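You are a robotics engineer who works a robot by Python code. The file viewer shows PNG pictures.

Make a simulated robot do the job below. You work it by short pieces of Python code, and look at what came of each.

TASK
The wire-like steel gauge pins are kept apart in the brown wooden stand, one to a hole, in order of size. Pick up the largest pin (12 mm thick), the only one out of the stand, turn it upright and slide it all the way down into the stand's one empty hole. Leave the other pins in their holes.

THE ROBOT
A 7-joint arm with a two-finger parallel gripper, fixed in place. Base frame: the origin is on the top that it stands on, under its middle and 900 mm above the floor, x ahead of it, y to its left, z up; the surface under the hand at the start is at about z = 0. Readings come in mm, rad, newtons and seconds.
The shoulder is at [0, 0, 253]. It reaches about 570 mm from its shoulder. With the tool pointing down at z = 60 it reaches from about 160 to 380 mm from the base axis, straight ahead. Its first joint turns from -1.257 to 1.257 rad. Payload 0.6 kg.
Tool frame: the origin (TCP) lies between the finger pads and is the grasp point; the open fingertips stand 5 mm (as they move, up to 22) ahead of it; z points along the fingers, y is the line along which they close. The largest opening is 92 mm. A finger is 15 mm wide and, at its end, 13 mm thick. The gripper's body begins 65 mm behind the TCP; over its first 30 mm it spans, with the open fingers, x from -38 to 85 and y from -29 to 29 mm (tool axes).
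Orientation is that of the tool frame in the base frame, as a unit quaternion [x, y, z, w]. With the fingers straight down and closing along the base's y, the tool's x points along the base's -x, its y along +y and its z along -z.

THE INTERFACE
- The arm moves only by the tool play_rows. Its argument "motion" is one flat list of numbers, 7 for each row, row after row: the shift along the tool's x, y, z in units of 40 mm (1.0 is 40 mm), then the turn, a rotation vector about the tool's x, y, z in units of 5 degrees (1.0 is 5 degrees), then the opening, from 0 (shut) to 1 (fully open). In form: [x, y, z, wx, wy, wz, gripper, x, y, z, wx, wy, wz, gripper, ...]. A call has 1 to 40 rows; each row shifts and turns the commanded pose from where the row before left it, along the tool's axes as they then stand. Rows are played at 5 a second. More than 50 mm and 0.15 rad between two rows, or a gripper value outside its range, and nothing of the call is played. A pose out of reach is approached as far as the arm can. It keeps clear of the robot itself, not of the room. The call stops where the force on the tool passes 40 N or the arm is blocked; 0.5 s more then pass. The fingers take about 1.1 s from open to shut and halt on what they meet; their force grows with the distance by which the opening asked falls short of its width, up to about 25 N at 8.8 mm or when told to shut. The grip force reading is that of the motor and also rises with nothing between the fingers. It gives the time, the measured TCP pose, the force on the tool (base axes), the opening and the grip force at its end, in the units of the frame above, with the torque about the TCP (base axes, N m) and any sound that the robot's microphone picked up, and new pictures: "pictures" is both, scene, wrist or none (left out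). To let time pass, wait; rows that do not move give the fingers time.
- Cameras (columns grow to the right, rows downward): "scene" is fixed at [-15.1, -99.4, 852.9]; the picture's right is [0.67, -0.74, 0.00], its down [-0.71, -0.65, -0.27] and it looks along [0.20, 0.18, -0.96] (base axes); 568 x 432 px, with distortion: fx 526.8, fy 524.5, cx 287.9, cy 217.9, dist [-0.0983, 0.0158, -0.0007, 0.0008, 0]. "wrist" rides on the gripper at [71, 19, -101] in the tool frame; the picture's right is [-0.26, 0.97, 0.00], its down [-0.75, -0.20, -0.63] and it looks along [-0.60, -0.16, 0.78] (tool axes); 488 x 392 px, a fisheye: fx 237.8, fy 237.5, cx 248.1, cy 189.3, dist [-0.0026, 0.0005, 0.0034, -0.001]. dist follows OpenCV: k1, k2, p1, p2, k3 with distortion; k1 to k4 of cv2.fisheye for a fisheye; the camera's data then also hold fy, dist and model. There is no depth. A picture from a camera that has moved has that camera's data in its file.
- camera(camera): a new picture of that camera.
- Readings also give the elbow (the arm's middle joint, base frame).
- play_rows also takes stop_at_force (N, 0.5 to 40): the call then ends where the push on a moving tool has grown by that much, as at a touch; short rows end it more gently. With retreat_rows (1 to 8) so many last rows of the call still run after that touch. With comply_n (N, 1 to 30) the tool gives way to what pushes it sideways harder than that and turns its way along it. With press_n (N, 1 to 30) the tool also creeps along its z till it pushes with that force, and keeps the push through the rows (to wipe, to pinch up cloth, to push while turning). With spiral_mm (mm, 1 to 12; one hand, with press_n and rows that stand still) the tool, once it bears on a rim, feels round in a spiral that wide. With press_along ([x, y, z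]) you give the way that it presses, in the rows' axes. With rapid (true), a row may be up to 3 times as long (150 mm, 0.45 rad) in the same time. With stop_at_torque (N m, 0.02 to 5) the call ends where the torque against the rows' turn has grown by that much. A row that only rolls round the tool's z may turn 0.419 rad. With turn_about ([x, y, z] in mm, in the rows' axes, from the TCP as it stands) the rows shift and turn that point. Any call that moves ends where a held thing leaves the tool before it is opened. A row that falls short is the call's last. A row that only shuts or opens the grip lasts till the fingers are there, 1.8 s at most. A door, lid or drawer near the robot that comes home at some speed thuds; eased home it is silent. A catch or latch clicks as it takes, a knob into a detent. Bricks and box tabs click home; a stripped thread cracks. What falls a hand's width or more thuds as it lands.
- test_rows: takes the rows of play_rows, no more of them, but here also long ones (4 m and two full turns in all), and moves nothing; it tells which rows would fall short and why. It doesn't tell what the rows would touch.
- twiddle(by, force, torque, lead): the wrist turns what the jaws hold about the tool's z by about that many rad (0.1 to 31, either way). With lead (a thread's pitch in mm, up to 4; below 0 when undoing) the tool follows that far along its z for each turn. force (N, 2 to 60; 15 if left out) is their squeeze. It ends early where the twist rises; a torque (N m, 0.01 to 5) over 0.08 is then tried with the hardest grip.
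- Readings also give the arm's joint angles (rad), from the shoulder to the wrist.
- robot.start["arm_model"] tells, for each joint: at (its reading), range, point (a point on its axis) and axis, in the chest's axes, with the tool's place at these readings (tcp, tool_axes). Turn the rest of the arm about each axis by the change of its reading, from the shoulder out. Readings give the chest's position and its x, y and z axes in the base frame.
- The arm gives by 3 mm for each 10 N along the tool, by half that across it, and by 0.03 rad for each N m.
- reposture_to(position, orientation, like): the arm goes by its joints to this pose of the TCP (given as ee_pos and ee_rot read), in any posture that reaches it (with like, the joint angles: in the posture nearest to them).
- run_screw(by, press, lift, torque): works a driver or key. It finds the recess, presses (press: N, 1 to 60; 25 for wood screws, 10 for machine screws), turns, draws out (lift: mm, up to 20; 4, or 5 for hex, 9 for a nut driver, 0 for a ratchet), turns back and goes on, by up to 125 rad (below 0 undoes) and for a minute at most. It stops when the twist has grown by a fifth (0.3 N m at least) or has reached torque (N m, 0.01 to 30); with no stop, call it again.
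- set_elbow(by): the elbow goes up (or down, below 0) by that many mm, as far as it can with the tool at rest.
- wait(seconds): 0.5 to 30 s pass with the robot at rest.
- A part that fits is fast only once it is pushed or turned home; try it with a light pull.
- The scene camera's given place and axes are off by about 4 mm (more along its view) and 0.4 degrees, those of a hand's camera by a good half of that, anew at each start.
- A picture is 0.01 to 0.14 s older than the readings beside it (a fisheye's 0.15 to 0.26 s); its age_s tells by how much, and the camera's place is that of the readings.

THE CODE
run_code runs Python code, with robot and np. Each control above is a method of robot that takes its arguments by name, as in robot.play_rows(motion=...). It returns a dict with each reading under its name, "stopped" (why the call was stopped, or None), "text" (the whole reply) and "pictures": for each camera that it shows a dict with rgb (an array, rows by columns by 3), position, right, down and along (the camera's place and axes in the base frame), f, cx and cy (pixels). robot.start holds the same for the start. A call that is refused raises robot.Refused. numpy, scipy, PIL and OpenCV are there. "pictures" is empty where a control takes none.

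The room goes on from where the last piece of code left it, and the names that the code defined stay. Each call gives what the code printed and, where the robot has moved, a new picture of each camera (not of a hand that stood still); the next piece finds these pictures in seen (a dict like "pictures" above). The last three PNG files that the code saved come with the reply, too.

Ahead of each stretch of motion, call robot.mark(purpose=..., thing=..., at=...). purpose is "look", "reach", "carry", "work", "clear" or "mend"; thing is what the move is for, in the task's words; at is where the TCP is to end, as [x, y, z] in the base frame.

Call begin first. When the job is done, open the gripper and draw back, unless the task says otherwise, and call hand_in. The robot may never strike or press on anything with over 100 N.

Request:
begin()

```text
The code runs in /workdir/runs/start0.
time_s: 0.0
ee_pos: [186.2, 79.5, 313.4]
ee_rot: [0.0, 1.0, 0.0, 0.001]
force: [0.1, 0.1, 0.5]
moment: [-0.02, -0.02, 0.02]
width: 92.0
grip_force: 0.1
joint angles: [-0.405, -0.016, 0.005, 1.421, -0.002, 1.737, 0.41]
elbow: [19.5, 7.8, 443.5]
chest position: [-0.8, 0.4, 253.2]
chest axes: [[1.0, 0.0004, 0.0], [-0.0004, 1.0, 0.0], [0.0, 0.0, 1.0]]
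at 0 s; pictures: scene, wrist
```

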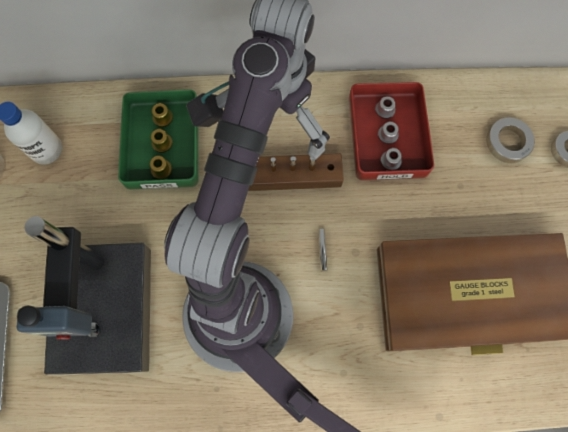

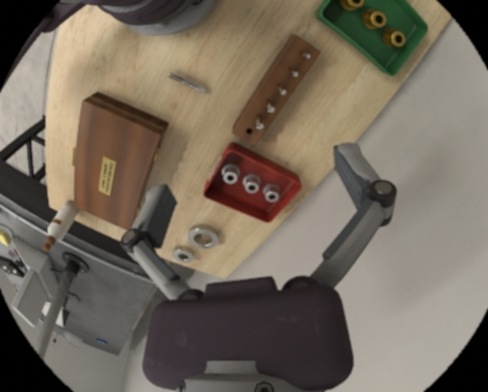

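```python
import cv2, json
from PIL import Image
s=robot.start
for k,v in s.items():
    if k!='pictures': print(k, v)
for c,p in s['pictures'].items():
    print(c,{k:v for k,v in p.items() if k!='rgb'})
def crop(p,x0,y0,x1,y1,sc,name):
    im=Image.fromarray(p['rgb']).crop((x0,y0,x1,y1)).resize(((x1-x0)*sc,(y1-y0)*sc),Image.BICUBIC); im.save(name)
crop(s['pictures']['scene'],235,130,375,290,7,'a.png')
crop(s['pictures']['wrist'],155,20,335,160,6,'b.png')
```

```text
stopped None
text time_s: 0.0
ee_pos: [186.2, 79.5, 313.4]
ee_rot: [0.0, 1.0, 0.0, 0.001]
force: [0.1, 0.1, 0.5]
moment: [-0.02, -0.02, 0.02]
width: 92.0
grip_force: 0.1
joint angles: [-0.405, -0.016, 0.005, 1.421, -0.002, 1.737, 0.41]
elbow: [19.5, 7.8, 443.5]
chest position: [-0.8, 0.4, 253.2]
chest axes: [[1.0, 0.0004, 0.0], [-0.0004, 1.0, 0.0], [0.0, 0.0, 1.0]]
time_s 0.0
ee_pos [186.2, 79.5, 313.4]
ee_rot [0.0, 1.0, 0.0, 0.001]
force [0.1, 0.1, 0.5]
moment [-0.02, -0.02, 0.02]
width 92.0
grip_force 0.1
joint angles [-0.405, -0.016, 0.005, 1.421, -0.002, 1.737, 0.41]
elbow [19.5, 7.8, 443.5]
chest position [-0.8, 0.4, 253.2]
chest axes [[1.0, 0.0004, 0.0], [-0.0004, 1.0, 0.0], [0.0, 0.0, 1.0]]
arm_model {'at': [-0.40404, -0.01536, 0.00524, 1.42087, -0.00087, 1.73608, 0.4098], 'range': [[-1.20428, 1.20428], [-1.46608, 2.05949], [-2.56563, 2.56563], [0.03491, 2.56563], [-1.46608, 1.46608], [-2.00713, 2.00713], [-3.00197, 3.00197]], 'point': [[0.0, 0.0, -103.0], [0.0, 0.0, 0.0], [-0.8, -0.3, 57.0], [18.1, 7.8, 190.3], [143.9, 62.5, 236.2], [186.5, 81.0, 243.9], [186.6, 81.0, 185.9]], 'axis': [[0.0, 0.0, -1.0], [-0.3932, 0.9195, 0.0], [-0.0141, -0.006, 0.9999], [-0.398, 0.9174, -0.0001], [0.151, 0.0654, -0.9864], [-0.3988, 0.917, -0.0002], [0.0002, -0.0002, -1.0]], 'slides': [False, False, False, False, False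, False, False], 'tcp': [186.6, 81.0, 59.9], 'tool_axes': [[-1.0, -0.0004, -0.0002], [-0.0004, 1.0, -0.0002], [0.0002, -0.0002, -1.0]]}
scene {'position': array([-15.1, -99.4, 852.9]), 'right': array([ 0.6735, -0.7392,  0.    ]), 'down': array([-0.7111, -0.648 , -0.2728]), 'along': array([ 0.2017,  0.1838, -0.9621]), 'f': 526.8, 'cx': 287.9, 'cy': 217.9, 'fy': 524.5, 'dist': array([-0.0983,  0.0158, -0.0007,  0.0008,  0.    ]), 'model': 'radial', 'age_s': 0.083}
wrist {'position': array([114.7, 100.2, 415.1]), 'right': array([2.619e-01, 9.651e-01, 3.000e-04]), 'down': array([ 0.7525, -0.2043,  0.6261]), 'along': array([ 0.6043, -0.1637, -0.7798]), 'f': 237.8, 'cx': 248.1, 'cy': 189.3, 'fy': 237.5, 'dist': array([-0.0026,  0.0005,  0.0034, -0.001 ]), 'model': 'fisheye', 'age_s': 0.231}
at 0 s; pictures: a.png, b.png
```

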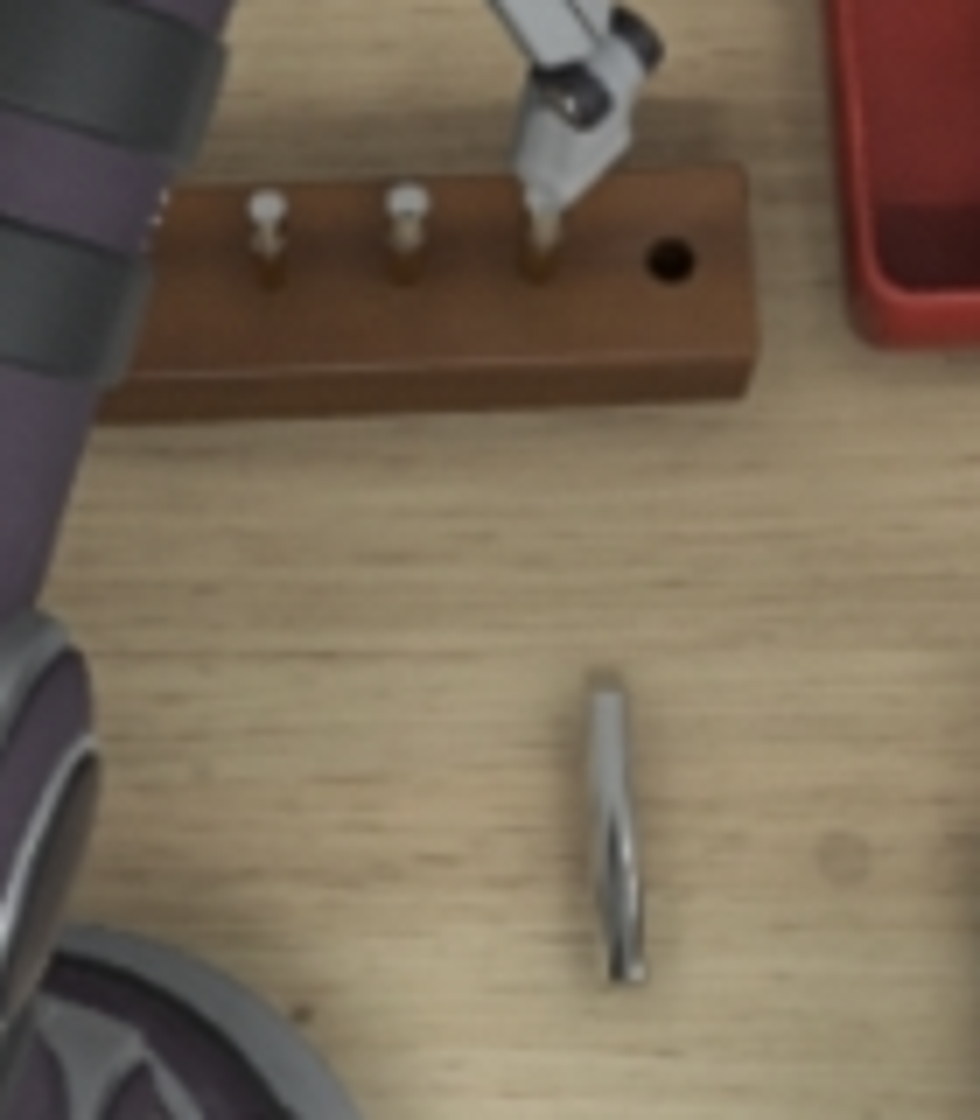

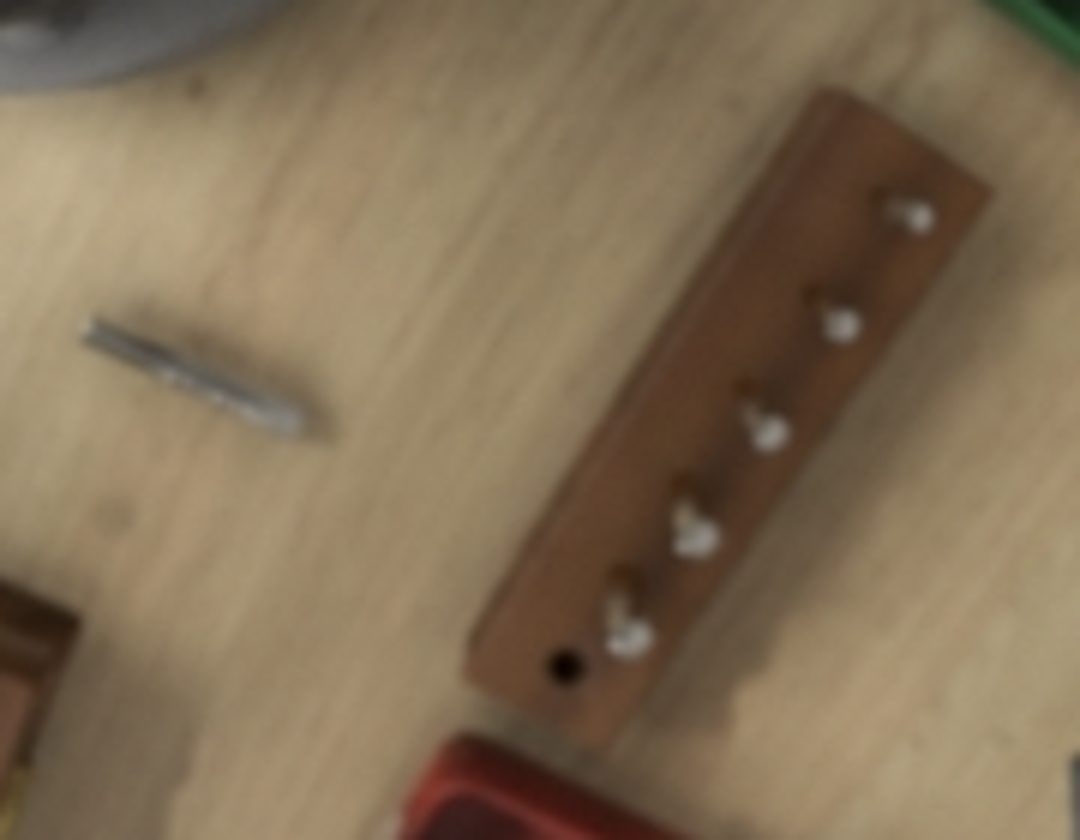

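```python
from scipy.spatial.transform import Rotation as Rot
from scipy.optimize import least_squares
np.set_printoptions(precision=2,suppress=True,linewidth=150)
def KK(p): return np.array([[p['f'],0,p['cx']],[0,p['fy'],p['cy']],[0,0,1.]])
def RR(p): return np.array([p['right'],p['down'],p['along']]).T
def ray(p,uv):
    a=np.array(uv,float).reshape(1,1,2)
    if p['model']=='fisheye': n=cv2.fisheye.undistortPoints(a,KK(p),np.array(p['dist']))
    else: n=cv2.undistortPoints(a,KK(p),np.array(p['dist']))
    d=RR(p)@np.r_[n.ravel(),1]; return np.array(p['position']),d/np.linalg.norm(d)
def proj(p,X):
    X=np.array(X,float).reshape(-1,3); c=(X-p['position'])@RR(p)
    if p['model']=='fisheye':
        r=np.hypot(c[:,0],c[:,1]); th=np.arctan2(r,c[:,2]); k=p['dist']
        td=th*(1+k[0]*th**2+k[1]*th**4+k[2]*th**6+k[3]*th**8)
        return np.c_[p['f']*td*c[:,0]/r+p['cx'],p['fy']*td*c[:,1]/r+p['cy']]
    u,_=cv2.projectPoints(c,np.zeros(3),np.zeros(3),KK(p),np.array(p['dist'])); return u.reshape(-1,2)
def onz(p,uv,z):
    o,d=ray(p,uv); return o+d*(z-o[2])/d[2]
def tri(obs):
    A=np.zeros((3,3));b=np.zeros(3);L=[]
    for p,uv in obs:
        o,d=ray(p,uv);M=np.eye(3)-np.outer(d,d);A+=M;b+=M@o;L.append((o,M))
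    X=np.linalg.solve(A,b);return X,[round(float(np.linalg.norm(M@(X-o))),2) for o,M in L]
def uc(X,Y,x0,y0,sc): return (x0+(X+.5)/sc-.5,y0+(Y+.5)/sc-.5)
S0=s['pictures']['scene'];W0=s['pictures']['wrist']
sa=lambda X,Y:uc(X,Y,235,130,7); wa=lambda X,Y:uc(X,Y,155,20,6)
pts={'hole':((671,260),(565,667)),'pinA':((604,675),(308,425)),'pinB':((627,980),(88,330)),'top4':((408,200),(697,537)),'top3':((267,207),(768,433)),'knot':((302,1012),(196,88)),'spot':((845,858),(112,514)),'corner_near':((756,354),(465,675)),'corner_far':((744,166),(603,752))}
for k,(a,b) in pts.items():
    print(k,*tri([(S0,sa(*a)),(W0,wa(*b))]))
for k in('pinA','pinB'):
    print(k,onz(S0,sa(*pts[k][0]),6),onz(W0,wa(*pts[k][1]),6))
for k in('knot','spot'):
    print(k,onz(S0,sa(*pts[k][0]),0),onz(W0,wa(*pts[k][1]),0))
print('box',[onz(S0,u,40) for u in[(383,241),(392,349),(566,235)]])
print('red',[onz(S0,u,35) for u in[(351,85),(422,83),(434,170),(358,173)]])
print('green',[onz(S0,u,35) for u in[(122,93),(196,90),(198,180),(120,182)]])
print('base',[onz(S0,u,10) for u in[(293,315),(238,371),(183,315)]])
```

```text
hole [262.05  58.87  71.1 ] [4.92, 4.92]
pinA [187.88   8.51  32.71] [5.21, 5.21]
pinB [140.91 -42.88  22.74] [6.71, 6.71]
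top4 [218.88 100.54 115.64] [4.88, 4.88]
top3 [197.83 121.08 116.63] [5.64, 5.64]
knot [86.65  7.21  9.22] [6.77, 6.77]
spot [196.62 -59.91  18.83] [6.02, 6.02]
corner_near [261.52  31.19  60.78] [5.05, 5.05]
corner_far [289.92  61.91  71.45] [4.3, 4.3]
pinA [188.98  12.37   6.  ] [198.66   1.29   6.  ]
pinB [137.26 -40.36   6.  ] [148.87 -50.87   6.  ]
knot [81.51 11.18  0.  ] [92.28  2.14  0.  ]
spot [195.07 -58.77   0.  ] [206.97 -68.45   0.  ]
box [array([228.74, -81.62,  40.  ]), array([ 108.28, -199.81,   40.  ]), array([ 439.27, -299.3 ,   40.  ])]
red [array([410.45, 138.88,  35.  ]), array([499.12,  49.34,  35.  ]), array([382.34, -67.25,  35.  ]), array([292.03,  23.3 ,  35.  ])]
green [array([129.19, 427.27,  35.  ]), array([220.68, 333.15,  35.  ]), array([104.58, 210.8 ,  35.  ]), array([ 14.18, 305.42,  35.  ])]
base [array([ 48.22, -52.61,  10.  ]), array([-73.69, -48.06,  10.  ]), array([-70.22,  76.38,  10.  ])]
at 0 s; pictures: none, as the robot has not moved
```

```python
def adj(p,x):
    q=dict(p); R=Rot.from_rotvec(np.radians(x[3:6])).as_matrix()@RR(p)
    q['position']=np.array(p['position'])+x[:3]; q['right'],q['down'],q['along']=R.T; return q
names=list(pts)
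zk={'knot':0,'spot':0,'pinA':6,'pinB':6}
def res(x):
    S=adj(S0,x[:6]);W=adj(W0,x[6:12]);P=x[12:].reshape(-1,3);r=[x[:3]/4,x[3:6]/.4,x[6:9]/2,x[9:12]/.25]
    for k,X in zip(names,P):
        r+=[(proj(S,X)[0]-sa(*pts[k][0]))/.5,(proj(W,X)[0]-wa(*pts[k][1]))/.5]
        if k in zk:r.append([(X[2]-zk[k])/.5])
    return np.concatenate(r)
x0=np.r_[np.zeros(12),np.concatenate([tri([(S0,sa(*pts[k][0])),(W0,wa(*pts[k][1]))])[0] for k in names])]
o=least_squares(res,x0);print(o.x[:12],o.cost)
for k,X in zip(names,o.x[12:].reshape(-1,3)):print(k,X)
S0c=adj(S0,o.x[:6]);W0c=adj(W0,o.x[6:12])
print('base',[onz(S0c,u,10) for u in[(293,315),(238,371),(183,315)]])
print('boxcorner',tri([(S0c,(383,241)),(W0c,(162,133))]))
crop(S0,170,0,350,180,6,'a.png')
crop(W0,100,130,420,392,3,'b.png')
crop(S0,150,200,450,400,4,'c.png')
```

```text
[ 2.33 -2.88  2.8  -0.31 -0.45 -0.25 -0.58  0.72 -1.65  0.09  0.1   0.04] 5.531024415372884
hole [281.51  57.13  33.23]
pinA [198.22   3.82   6.09]
pinB [147.31 -48.5    6.03]
top4 [237.02 102.95  74.83]
top3 [214.56 125.84  73.93]
knot [91.24  3.75 -0.01]
spot [205.35 -66.7   -0.05]
corner_near [278.82  27.35  27.52]
corner_far [312.8   60.52  31.04]
base [array([ 57.61, -60.13,  10.  ]), array([-64.66, -55.09,  10.  ]), array([-60.6 ,  69.51,  10.  ])]
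boxcorner (array([237.51, -89.92,  42.69]), [0.58, 0.58])
at 0 s; pictures: a.png, b.png, c.png
```

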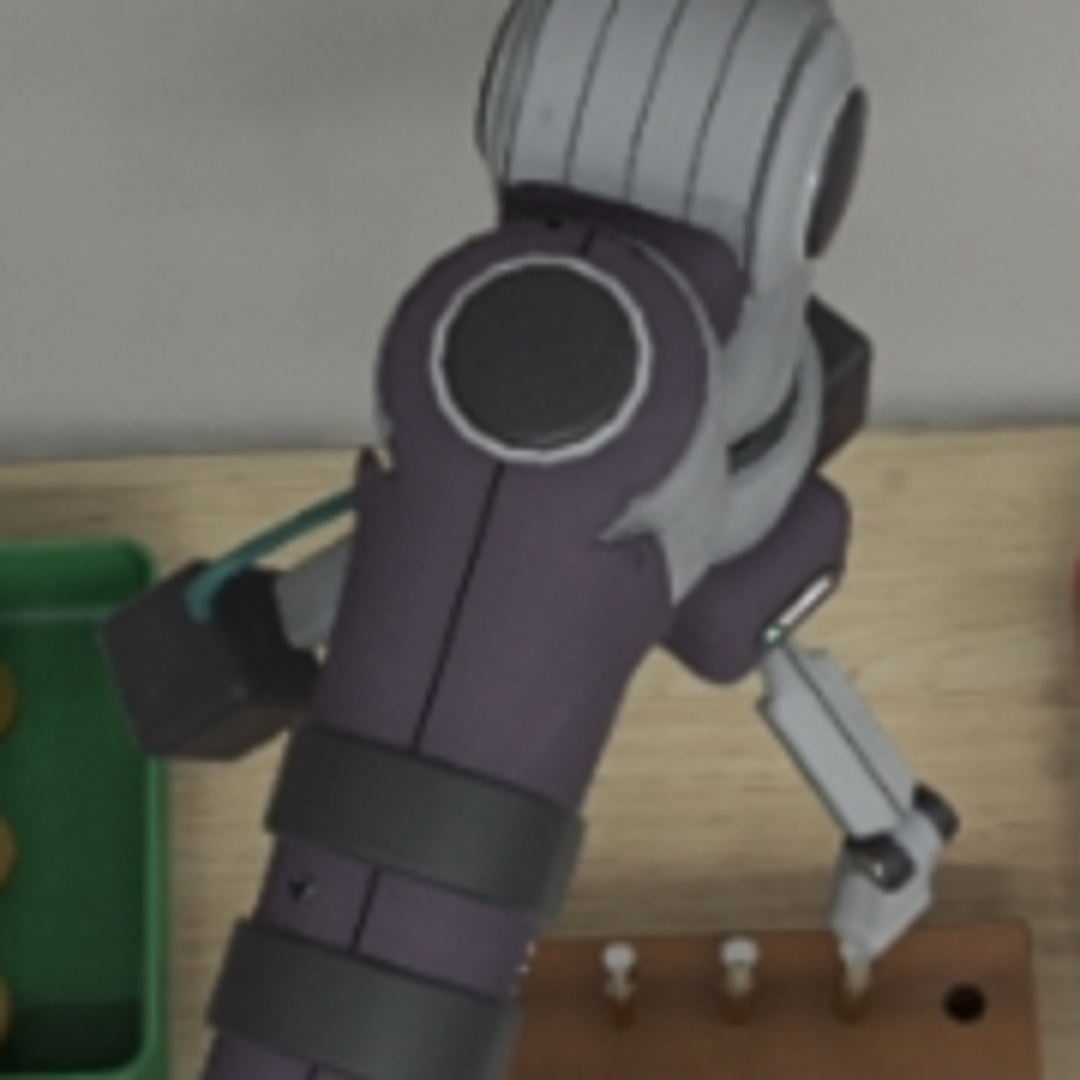

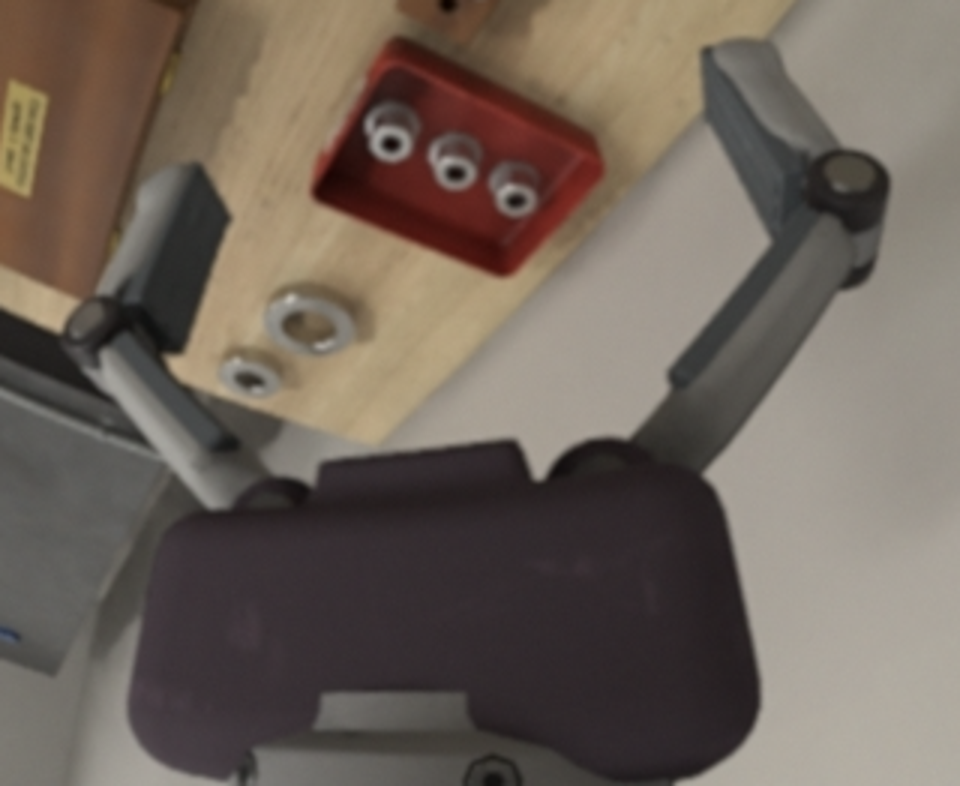

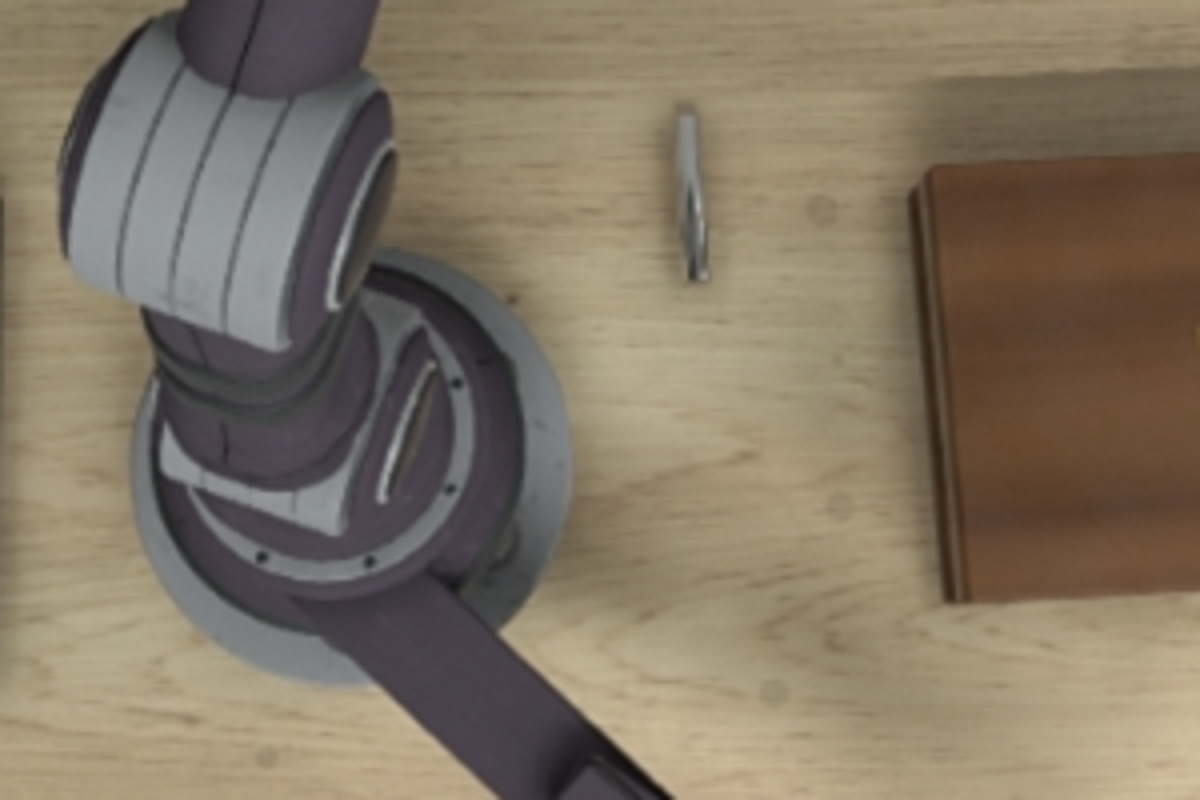

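```python
def pose(r): return np.array(r['ee_pos'],float),Rot.from_quat(r['ee_rot']).as_matrix()
P0,R0=pose(s)
def toolcam(p,P,R):
    q=dict(p);q['position']=R.T@(np.array(p['position'])-P);q['right'],q['down'],q['along']=(R.T@RR(p)).T;return q
WT=toolcam(W0,P0,R0);print({k:WT[k] for k in('position','right','down','along')})
def onax(p,uv,ax,v):
    o,d=ray(p,uv);return o+d*(v-o[ax])/d[ax]
wb=lambda X,Y:uc(X,Y,100,130,3)
for q in[(194,163),(231,216),(181,352)]: print('L',onax(WT,wb(*q),1,-46))
for q,x in[((702,50),7.5),((705,112),-7.5)]: print('R',onax(WT,wb(*q),1,46),onax(WT,wb(*q),0,x))
for z in(400,420,440,460): print(z,[R0.T@(onz(S0c,uc(*q,170,0,6),z)-P0) for q in[(870,345),(812,295),(863,425),(848,510),(105,625),(140,755),(220,760)]])
def Rtool(az,tilt):
    # tilt>0: fingers lean toward azimuth az; camera side toward -az
    return Rot.from_euler('z',az,degrees=True).as_matrix()@Rot.from_euler('y',-tilt,degrees=True).as_matrix()@np.diag([-1,1,-1.])
def rows_from(poses,P,R):
    out=[]
    for p,r,g in poses:
        out+=list(R.T@(p-P)/40)+list(np.degrees(Rot.from_matrix(R.T@r).as_rotvec())/5)+[g];P,R=p,r
    return [float(v) for v in out]
def line(P,R,g,P1,R1,g1,n,ease=False):
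    w=Rot.from_matrix(R.T@R1).as_rotvec();o=[]
    for i in range(1,n+1):
        t=i/n
        if ease:t=t*t*(3-2*t)
        o.append((P+(P1-P)*t,R@Rot.from_rotvec(w*t).as_matrix(),g+(g1-g)*t))
    return o
G=np.array([189,-6,6.]);H=np.array([282,57,31.])
for a in(25,30):
  for az2 in(46,60):
    Rg=Rtool(46,-a);Ri=Rtool(az2,90-a)
    Pg=G-Rg[:,2]*19;Pi=H+[0,0,32]-Ri[:,2]*19
    ps=line(P0,R0,1,Pg+[0,0,80],Rg,.3,8)+line(Pg+[0,0,80],Rg,.3,Pg,Rg,.3,3)+line(Pg,Rg,.3,Pg+[0,0,80],Rg,.3,3)+line(Pg+[0,0,80],Rg,.3,Pi+[0,0,60],Ri,.3,14)+line(Pi+[0,0,60],Ri,.3,Pi,Ri,.3,3)
    print(a,az2,Rg[:,2],Ri[:,2],robot.test_rows(motion=rows_from(ps,P0,R0))['text'])
```

```text
{'position': array([  71.3 ,   20.7 , -101.84]), 'right': array([-0.26,  0.97,  0.  ]), 'down': array([-0.75, -0.2 , -0.62]), 'along': array([-0.6 , -0.16,  0.78])}
L [  7.84 -46.     1.41]
L [ -7.79 -46.     3.32]
L [ -5.96 -46.   -33.11]
R [13.17 46.   -8.04] [ 7.5  48.47  1.1 ]
R [ 0.76 46.   -7.28] [-7.5  48.96  3.8 ]
400 [array([-42.81,  -4.99, -86.51]), array([-43.59,   8.57, -86.51]), array([-30.48, -14.24, -86.54]), array([-16.82, -22.96, -86.57]), array([ 79.28,  51.8 , -86.76]), array([ 91.81,  31.09, -86.78]), array([ 83.91,  20.99, -86.77])]
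420 [array([ -32.24,  -12.75, -106.54]), array([ -32.99,    0.21, -106.53]), array([ -20.45,  -21.6 , -106.56]), array([  -7.4 ,  -29.93, -106.59]), array([  84.48,   41.55, -106.77]), array([  96.47,   21.74, -106.79]), array([  88.91,   12.09, -106.78])]
440 [array([ -21.68,  -20.51, -126.56]), array([ -22.39,   -8.14, -126.56]), array([ -10.43,  -28.95, -126.58]), array([   2.03,  -36.9 , -126.6 ]), array([  89.69,   31.3 , -126.78]), array([ 101.12,   12.4 , -126.8 ]), array([  93.91,    3.19, -126.79])]
460 [array([ -11.12,  -28.27, -146.58]), array([ -11.79,  -16.5 , -146.58]), array([  -0.41,  -36.3 , -146.6 ]), array([  11.45,  -43.87, -146.62]), array([  94.89,   21.05, -146.79]), array([ 105.78,    3.06, -146.81]), array([  98.92,   -5.71, -146.8 ])]
25 46 [-0.29 -0.3  -0.91] [ 0.63  0.65 -0.42] every row is in reach
25 60 [-0.29 -0.3  -0.91] [ 0.45  0.78 -0.42] every row is in reach
30 46 [-0.35 -0.36 -0.87] [ 0.6   0.62 -0.5 ] every row is in reach
30 60 [-0.35 -0.36 -0.87] [ 0.43  0.75 -0.5 ] every row is in reach
at 0 s; pictures: scene, wrist
```

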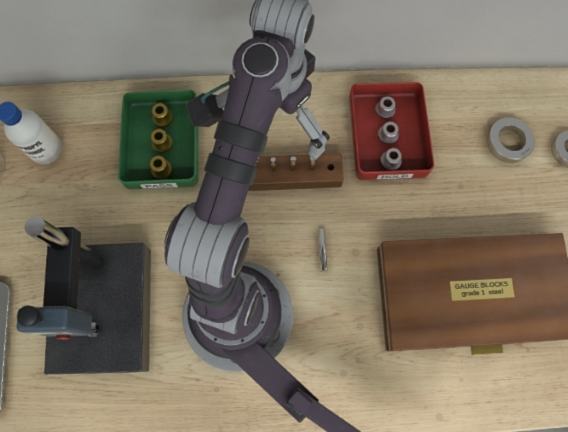

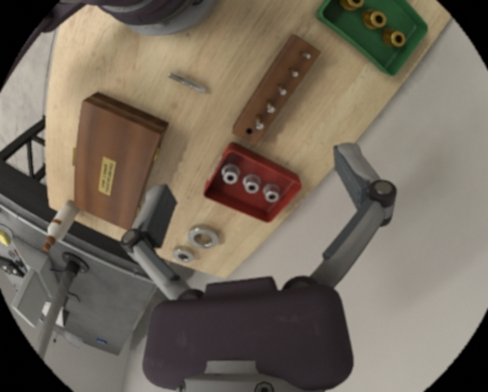

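```python
print(seen['wrist']['position'])
A=28
Rg=Rtool(45.8,-A); Pg=G-Rg[:,2]*19
Pc=np.array([186.2,80.6,313.5]);Rc=R0.copy();gc=1.
log=[]
def go(ps,**kw):
    global Pc,Rc,gc
    r=robot.play_rows(motion=rows_from(ps,Pc,Rc),**kw)
    Pc,Rc,gc=ps[-1]
    print(r['text']);P,R=pose(r)
    print('cmd',Pc,'meas-cmd',P-Pc,'rot deg',np.degrees(Rot.from_matrix(R@Rc.T).as_rotvec()))
    log.append((r,Pc.copy(),Rc.copy()))
    return r
T=Pg+[0,0,55]
robot.mark(purpose='reach',thing='largest pin',at=[float(v) for v in Pg])
r1=go(line(Pc,Rc,gc,T,Rg,0.33,12,True))
```

```text
[114.7 100.2 415.1]
time_s: 2.9
ee_pos: [194.8, 1.4, 78.1]
ee_rot: [-0.376, 0.894, -0.095, -0.223]
force: [0.4, -0.6, -0.9]
moment: [-0.03, -0.01, -0.01]
width: 31.2
grip_force: 0.0
joint angles: [-0.922, 1.112, -1.232, 1.784, -1.077, 0.866, -0.133]
elbow: [122.2, 124.0, 333.2]
joints allow a turn about the tool's z of: [3.84, -2.967]
chest position: [-0.8, 0.4, 253.2]
chest axes: [[1.0, 0.0, 0.0], [0.0, 1.0, 0.0], [0.0, 0.0, 1.0]]
cmd [195.22   0.39  77.78] meas-cmd [-0.42  1.01  0.32] rot deg [-0.13 -0.04 -0.15]
at 3 s; pictures: scene, wrist
```

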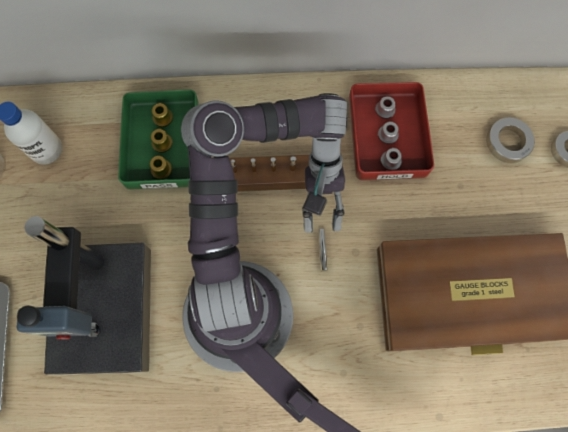

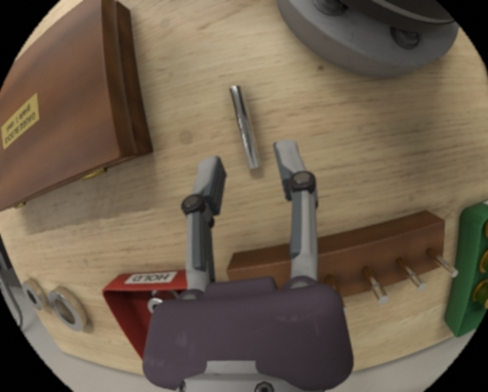

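```python
W1=seen['wrist'];S1=seen['scene'];P1,R1=pose(r1)
WT1=toolcam(W1,P1,R1);print({k:WT1[k].round(4).tolist() for k in('position','right','down','along')});print({k:WT[k].round(4).tolist() for k in('position','right','down','along')})
print(W1['position'])
crop(W1,185,70,325,220,7,'a.png')
crop(W1,215,195,475,315,4,'b.png')
```

```text
{'position': [71.8145, 20.281, -100.9249], 'right': [-0.2619, 0.9651, -0.0015], 'down': [-0.7533, -0.2054, -0.6248], 'along': [-0.6034, -0.1626, 0.7808]}
{'position': [71.2965, 20.7, -101.8428], 'right': [-0.2619, 0.9651, 0.0002], 'down': [-0.7538, -0.2043, -0.6246], 'along': [-0.6027, -0.1637, 0.781]}
[169.    4.4 200.9]
at 3 s; pictures: a.png, b.png
```

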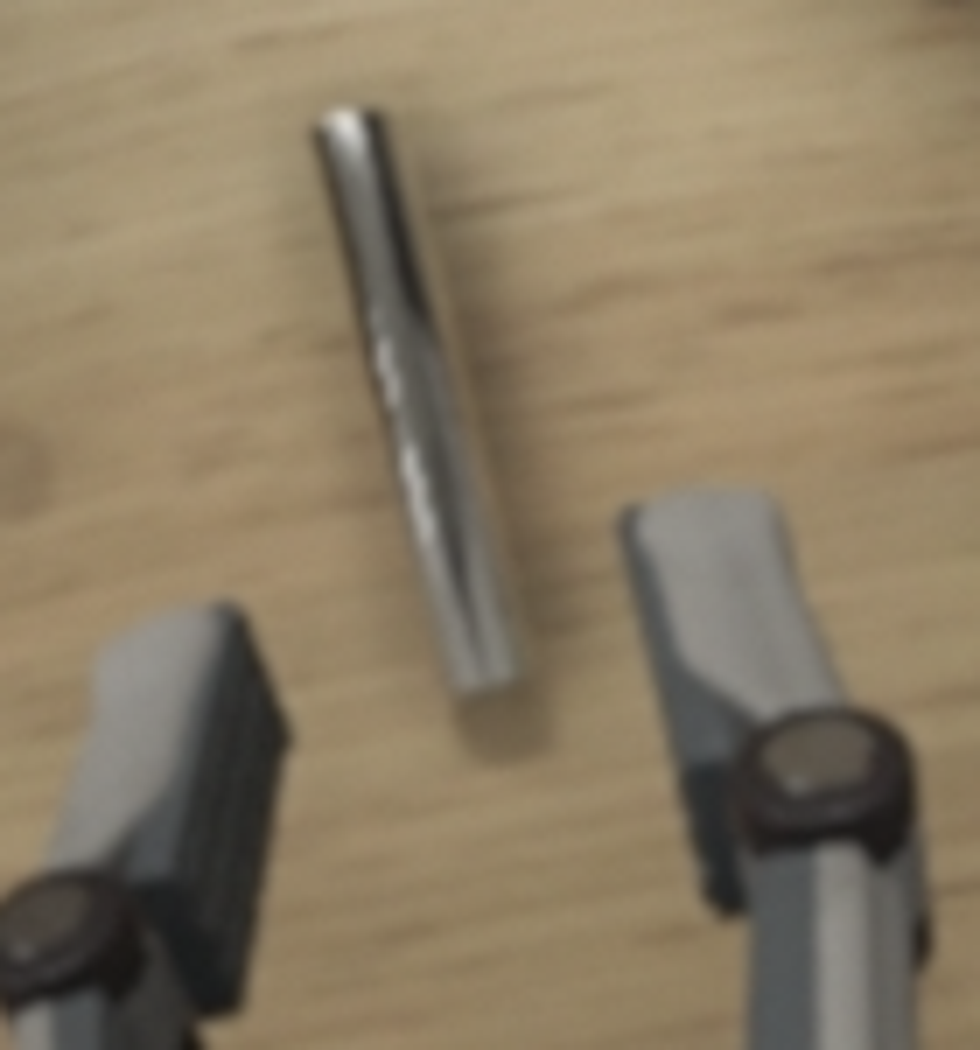

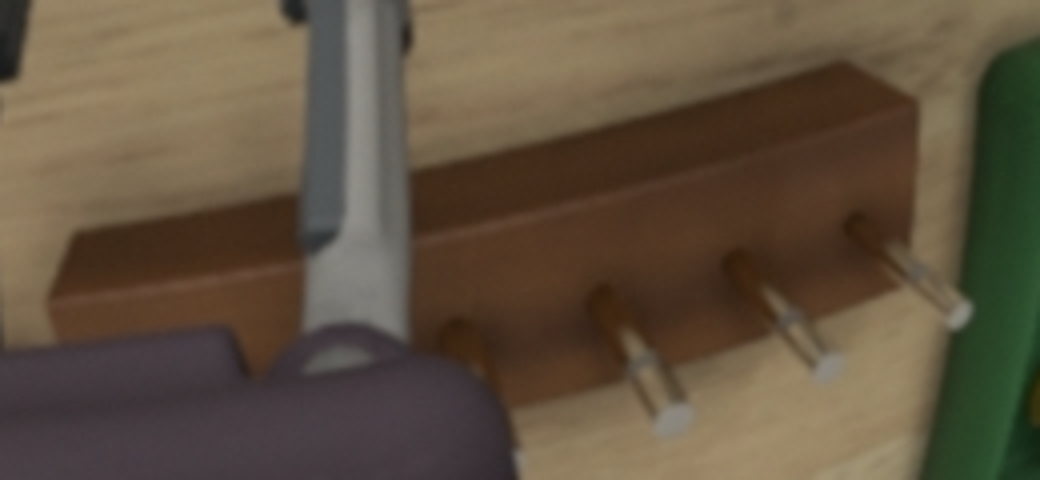

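```python
w1=lambda X,Y:uc(X,Y,185,70,7); w1b=lambda X,Y:uc(X,Y,215,195,4)
a=onz(W1,w1(487,690),11.5);b=onz(W1,w1(346,108),11.5);print(a,b,np.linalg.norm(a-b),np.degrees(np.arctan2(*(a-b)[1::-1])))
print('tool',R1.T@(a-P1),R1.T@(b-P1))
for c in([71,19,-101],[71.5,20.5,-101.4]):
    WTn=dict(WT1);WTn['position']=np.array(c,float)
    for q in[(232,602),(291,738),(240,1012)]: print('L',onax(WTn,w1(*q),1,-15.6))
    print('L',onax(WTn,w1(232,602),0,7.5),onax(WTn,w1(291,738),0,-7.5),'R',onax(WTn,w1(618,510),0,7.5))
print('bottom corners',onz(W1,w1b(75,233),0),onz(W1,w1b(845,62),0))
print('top corner',tri([(W1,w1b(50,300)),(W0,wa(465,675)),(S0c,sa(756,354))]),tri([(W1,w1b(917,100)),(W0,wa(850,97))]))
for q in[(50,300),(917,100)]:print([onz(W1,w1b(*q),z) for z in(28,30,32,34)])
for q,q0 in[((673,418),(768,433)),((827,366),(841,325)),((958,316),(919,216))]:print('top',tri([(W1,w1b(*q)),(W0,wa(*q0))]))
print('knot',tri([(W1,(320.3,67.5)),(W0,wa(196,88))]),'spot',tri([(W1,(185.5,136.7)),(W0,wa(112,514))]))
```

```text
[196.99  -0.18  11.5 ] [147.94 -50.33  11.5 ] 70.14898540596711 45.63411769362716
tool [-31.69  -2.53  58.59] [30.21 -2.5  91.59]
L [  9.12 -15.6   15.84]
L [ -6.05 -15.6   17.21]
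L [ -3.04 -15.6  -19.61]
L [  7.5  -16.5   18.89] [ -7.5  -16.25  19.44] R [ 7.5  16.47 18.87]
L [  6.93 -15.6   20.5 ]
L [ -8.89 -15.6   21.94]
L [ -5.75 -15.6  -16.48]
L [  7.5  -15.28  19.43] [ -7.5  -14.98  19.81] R [ 7.5  17.95 19.41]
bottom corners [277.37  26.15   0.  ] [137.11 163.55   0.  ]
top corner (array([277.95,  26.62,  31.61]), [0.61, 1.34, 0.74]) (array([139.06, 168.44,  27.75]), [3.13, 3.13])
[array([279.54,  27.1 ,  28.  ]), array([278.26,  26.83,  30.  ]), array([276.98,  26.57,  32.  ]), array([275.7 ,  26.31,  34.  ])]
[array([136.24, 166.83,  28.  ]), array([136.62, 164.95,  30.  ]), array([136.99, 163.07,  32.  ]), array([137.37, 161.19,  34.  ])]
top (array([214.76, 124.7 ,  74.16]), [1.54, 1.54])
top (array([191.72, 147.46,  73.89]), [1.48, 1.48])
top (array([168.96, 171.22,  73.38]), [1.22, 1.22])
knot (array([91.75,  0.59, -4.75]), [0.5, 0.5]) spot (array([206.04, -65.63,   6.23]), [0.54, 0.54])
at 3 s; pictures: none, as the robot has not moved
```

```python
d=(a-b)/np.linalg.norm(a-b)
G=a-15*d;G[2]=6
Tm=G-1.2*Rg[:,1]-Rg[:,2]*20.3
T=Pc+(Tm-P1);print(Tm,T)
robot.mark(purpose='reach',thing='largest pin',at=[float(v) for v in Tm])
r2=go(line(Pc,Rc,gc,T,Rg,0.27,7,True))
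W2=robot.camera(camera='wrist')['pictures']['wrist']
crop(W2,175,50,325,220,6,'a.png')
```

```text
[194.    -4.91  23.92] [194.42  -5.92  23.6 ]
time_s: 4.7
ee_pos: [193.5, -5.2, 22.6]
ee_rot: [-0.376, 0.894, -0.095, -0.224]
force: [-0.4, 0.3, -0.8]
moment: [-0.02, -0.03, 0.02]
width: 24.9
grip_force: 0.0
joint angles: [-0.857, 1.311, -1.121, 1.733, -1.031, 0.677, -0.113]
elbow: [139.9, 126.2, 292.6]
joints allow a turn about the tool's z of: [3.84, -2.967]
chest position: [-0.8, 0.4, 253.2]
chest axes: [[1.0, 0.0, 0.0], [0.0, 1.0, 0.0], [0.0, 0.0, 1.0]]
cmd [194.42  -5.92  23.6 ] meas-cmd [-0.92  0.72 -1.  ] rot deg [-0.18  0.06 -0.16]
at 5 s; pictures: scene, wrist, a.png
```

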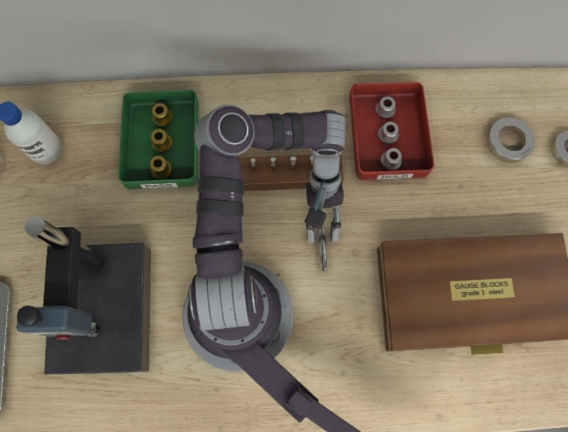

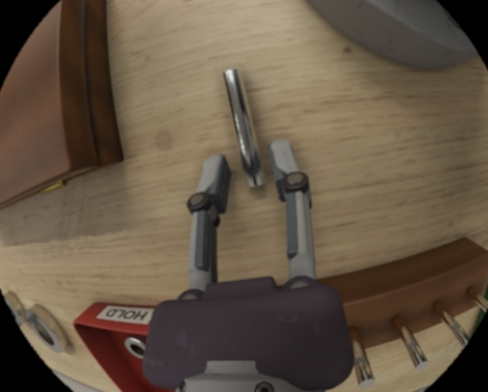

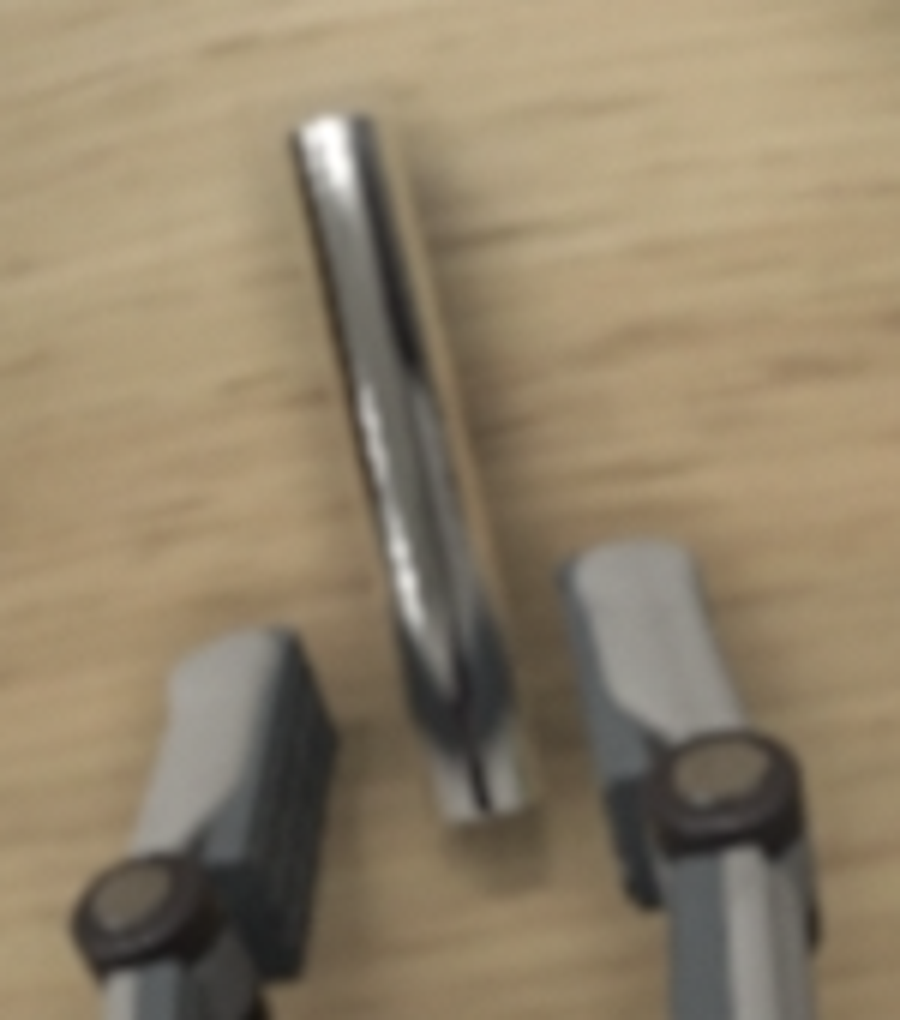

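```python
P2,R2=pose(r2)
WT2=toolcam(W2,P2,R2);print({k:WT2[k].round(4).tolist() for k in('position','right','down','along')},W2['position'])
w2=lambda X,Y:uc(X,Y,175,50,6)
a2=onz(W2,w2(487,820),11.5);b2=onz(W2,w2(333,113),11.5);print(a2,b2,np.linalg.norm(a2-b2))
WTn=dict(WT2);WTn['position']=np.array([71,19,-101.])
print('L',onax(WTn,w2(293,627),0,7.5),onax(WTn,w2(338,738),0,-7.5),'R',onax(WTn,w2(556,558),0,7.5))
Pt=W2['position']-R2@WTn['position'];print(Pt,R2.T@(a2-Pt),R2.T@(b2-Pt))
def overlay(p,x0,y0,x1,y1,sc,curves,name,gain=1):
    im=np.array(Image.fromarray(p['rgb']).crop((x0,y0,x1,y1)).resize(((x1-x0)*sc,(y1-y0)*sc),Image.BICUBIC)).astype(float)
    im=np.ascontiguousarray(np.clip(im*gain,0,255).astype(np.uint8))
    for X,col in curves:
        u=(proj(p,X)-[x0,y0]+.5)*sc-.5
        for q in u: cv2.circle(im,(int(round(q[0])),int(round(q[1]))),1,col,-1)
    Image.fromarray(im).save(name)
def circ(c,n,r,k=36):
    n=np.array(n,float);n/=np.linalg.norm(n);u=np.cross(n,[.3,.5,.7]);u/=np.linalg.norm(u);v=np.cross(n,u);t=np.linspace(0,2*np.pi,k,endpoint=False)
    return np.array(c)+r*(np.outer(np.cos(t),u)+np.outer(np.sin(t),v))
def cyl(p,a,b,r=6):
    n=(b-a)/np.linalg.norm(b-a);v=p['position']-a;v=v-n*(v@n);D=np.linalg.norm(v);v/=D;u=np.cross(n,v);t=np.linspace(0,1,30)[:,None]
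    c=r/D;sn=np.sqrt(1-c*c)
    return np.vstack([circ(a,n,r),circ(b,n,r),a+t*(b-a)+r*(c*v+sn*u),a+t*(b-a)+r*(c*v-sn*u)])
overlay(W2,175,50,325,220,6,[(cyl(W2,a2-[0,0,5.5],b2-[0,0,5.5]),(255,0,0))],'a.png')
```

```text
{'position': [71.9303, 18.9488, -101.8322], 'right': [-0.2609, 0.9653, 0.0016], 'down': [-0.7534, -0.2027, -0.6256], 'along': [-0.6037, -0.1644, 0.7802]} [169.1  -2.8 146.3]
[197.4    0.13  11.5 ] [146.57 -49.75  11.5 ] 71.21970283700298
L [  7.5  -13.25  18.76] [ -7.5  -13.5   20.73] R [ 7.5  12.98 20.14]
[193.24  -5.54  23.77] [-11.94   1.     7.53] [50.84  2.48 41.14]
at 5 s; pictures: a.png
```

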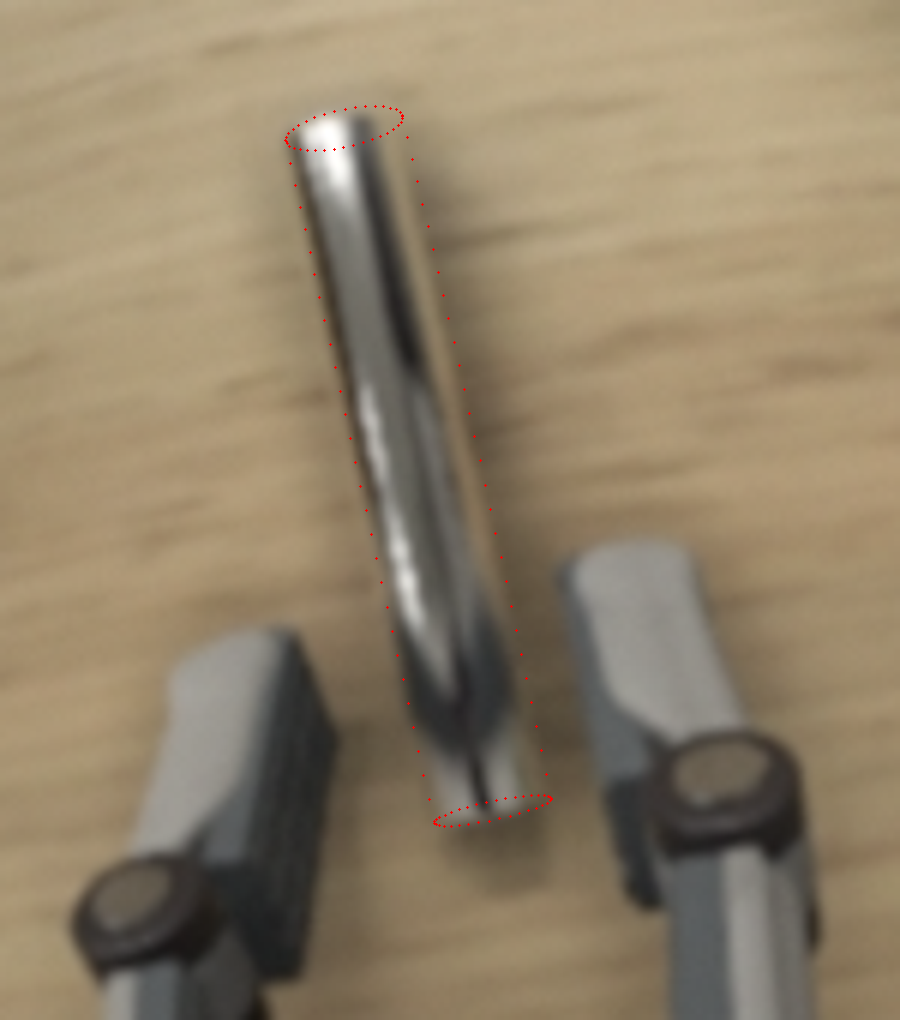

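```python
robot.mark(purpose='reach',thing='largest pin',at=[float(v) for v in P2])
r3=go([(Pc,Rc,0.0)])
W3=robot.camera(camera='wrist')['pictures']['wrist']
overlay(W3,175,50,325,220,6,[(cyl(W3,a2-[0,0,5.5],b2-[0,0,5.5]),(255,0,0))],'a.png')
print(W3['position'])
```

```text
time_s: 5.6
ee_pos: [193.4, -5.2, 22.5]
ee_rot: [-0.376, 0.894, -0.095, -0.224]
force: [-0.3, -0.5, -0.3]
mean force: [0.08, 0.21, 0.02]
moment: [-0.02, 0.03, -0.04]
width: 12.0
grip_force: 25.0
joint angles: [-0.857, 1.311, -1.121, 1.733, -1.031, 0.677, -0.113]
elbow: [139.9, 126.2, 292.6]
joints allow a turn about the tool's z of: [3.84, -2.967]
chest position: [-0.8, 0.4, 253.2]
chest axes: [[1.0, 0.0, 0.0], [0.0, 1.0, 0.0], [0.0, 0.0, 1.0]]
cmd [194.42  -5.92  23.6 ] meas-cmd [-1.02  0.72 -1.1 ] rot deg [-0.18  0.06 -0.16]
[169.1  -2.8 146.2]
at 6 s; pictures: scene, wrist, a.png
```

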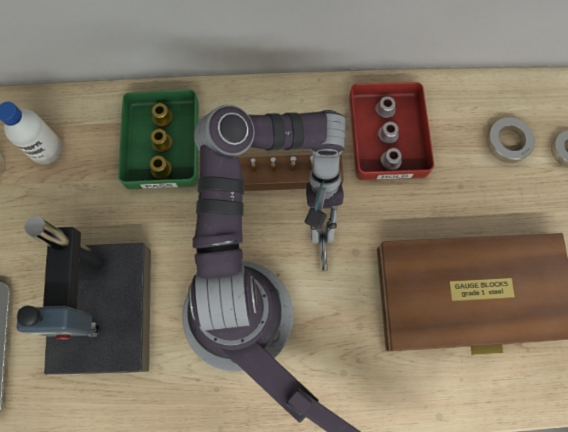

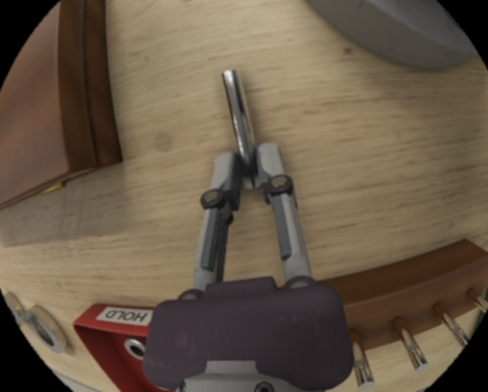

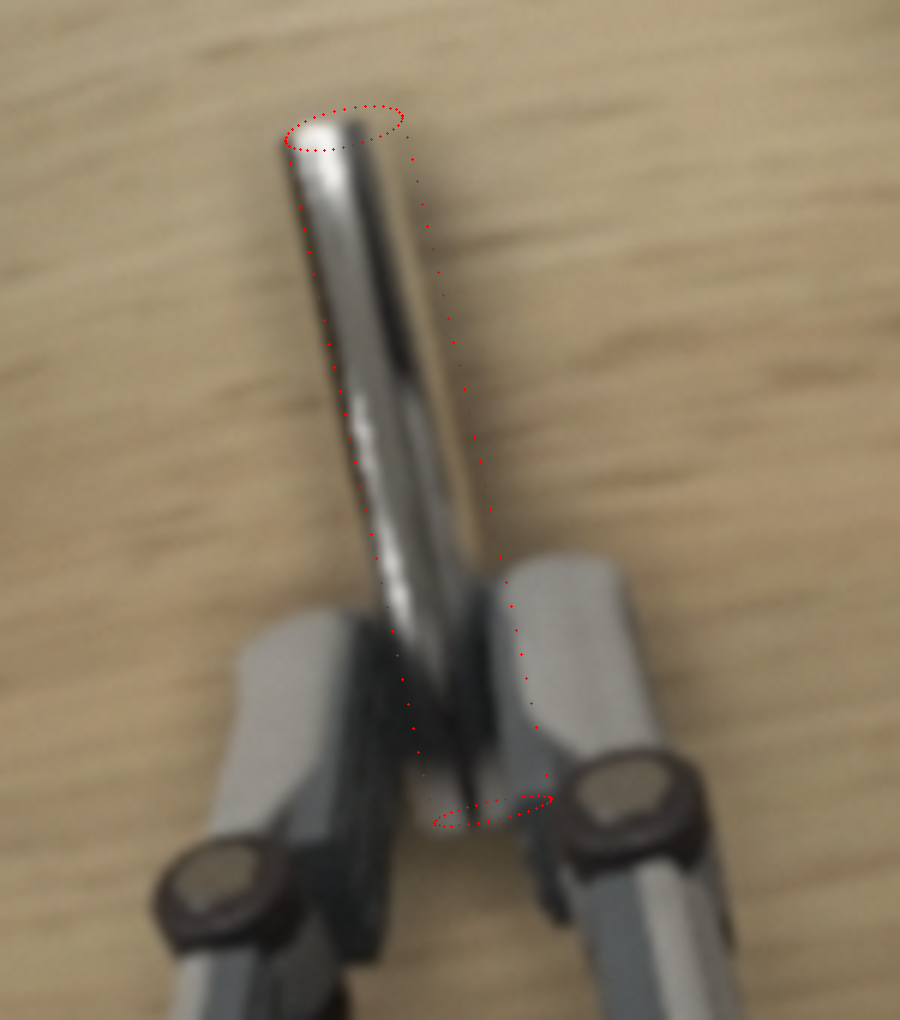

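```python
gT=np.array([0,0,19.5])
Gs=Pc+Rc@gT; H=np.array([281.6,55.8,31]); Ge=np.array([H[0],H[1],135.])
ps=[];n=22
for i in range(1,n+1):
    t=i/n;t=t*t*(3-2*t)
    up=1-(1-t)**2.5; hz=t**1.8; ro=t**1.25
    R=Rtool(45.8,-A+90*ro); g=Gs+(Ge-Gs)*[hz,hz,up]
    ps.append((g-R@gT,R,0.0))
dT=np.array([np.cos(np.radians(A)),0,np.sin(np.radians(A))])
for p,R,_ in ps[1::2]: print(p,'tip',p+R@(gT+55*dT),'back',p+R@[-40,0,-65],'cam',p+R@[100,19,-110])
m=rows_from(ps,Pc,Rc);print(np.abs(np.reshape(m,(-1,7))).max(0))
t=robot.test_rows(motion=m)['text'];print(t)
if 'every row' in t:
    robot.mark(purpose='carry',thing='largest pin',at=[float(v) for v in ps[-1][0]])
    r4=go(ps)
    W4=robot.camera(camera='wrist')['pictures']['wrist'];S4=robot.camera(camera='scene')['pictures']['scene']
    crop(W4,175,0,325,200,5,'a.png');crop(S4,235,110,375,250,7,'b.png')
```

```text
[194.36  -6.01  31.09] tip [149.81 -51.83  12.96] back [239.87  40.78  70.64] cam [153.75 -20.52 174.62]
[194.67  -6.01  50.45] tip [150.96 -50.96  28.51] back [238.44  39.    93.85] cam [148.1  -26.64 191.4 ]
[196.46  -5.13  75.92] tip [154.75 -48.02  47.05] back [236.53  36.08 126.13] cam [139.01 -36.95 210.64]
[200.67  -2.7  101.68] tip [162.76 -41.68  63.54] back [234.58  32.17 160.5 ] cam [128.65 -49.51 224.49]
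[207.86   1.73 123.19] tip [176.01 -31.02  74.97] back [232.91  27.49 190.52] cam [119.94 -61.42 226.84]
[218.01   8.25 137.93] tip [194.43 -15.99  80.76] back [231.98  22.62 211.57] cam [115.87 -69.53 215.27]
[230.5   16.5  145.59] tip [216.65   2.26  82.21] back [232.39  18.45 221.87] cam [118.4  -71.52 191.91]
[244.04  25.68 147.67] tip [239.98  21.51  81.5 ] back [234.48  15.85 222.75] cam [127.3  -67.11 162.62]
[256.68  34.4  146.64] tip [260.98  38.82  80.5 ] back [237.88  15.06 218.03] cam [139.75 -58.59 134.77]
[266.01  40.93 144.92] tip [275.97  51.17  80.05] back [241.21  15.43 212.44] cam [150.89 -50.2  114.87]
[269.6   43.46 144.15] tip [281.6  55.8  80. ] back [242.68  15.77 209.99] cam [155.53 -46.58 107.5 ]
[0.2  0.04 0.33 0.   1.32 0.   0.  ]
every row is in reach
time_s: 10.6
ee_pos: [269.4, 43.0, 143.4]
ee_rot: [-0.334, 0.79, 0.2, 0.474]
force: [-0.3, 0.2, -0.6]
moment: [-0.02, 0.0, -0.01]
width: 12.0
grip_force: 25.1
joint angles: [0.215, 0.724, -0.588, 2.414, -1.449, -0.072, -1.436]
elbow: [134.5, -42.4, 384.4]
joints allow a turn about the tool's z of: [4.363, -1.571]
chest position: [-0.8, 0.4, 253.2]
chest axes: [[1.0, 0.0, 0.0], [0.0, 1.0, 0.0], [0.0, 0.0, 1.0]]
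cmd [269.6   43.46 144.15] meas-cmd [-0.2  -0.46 -0.75] rot deg [-0.09  0.04  0.01]
at 11 s; pictures: scene, wrist, a.png, b.png
```

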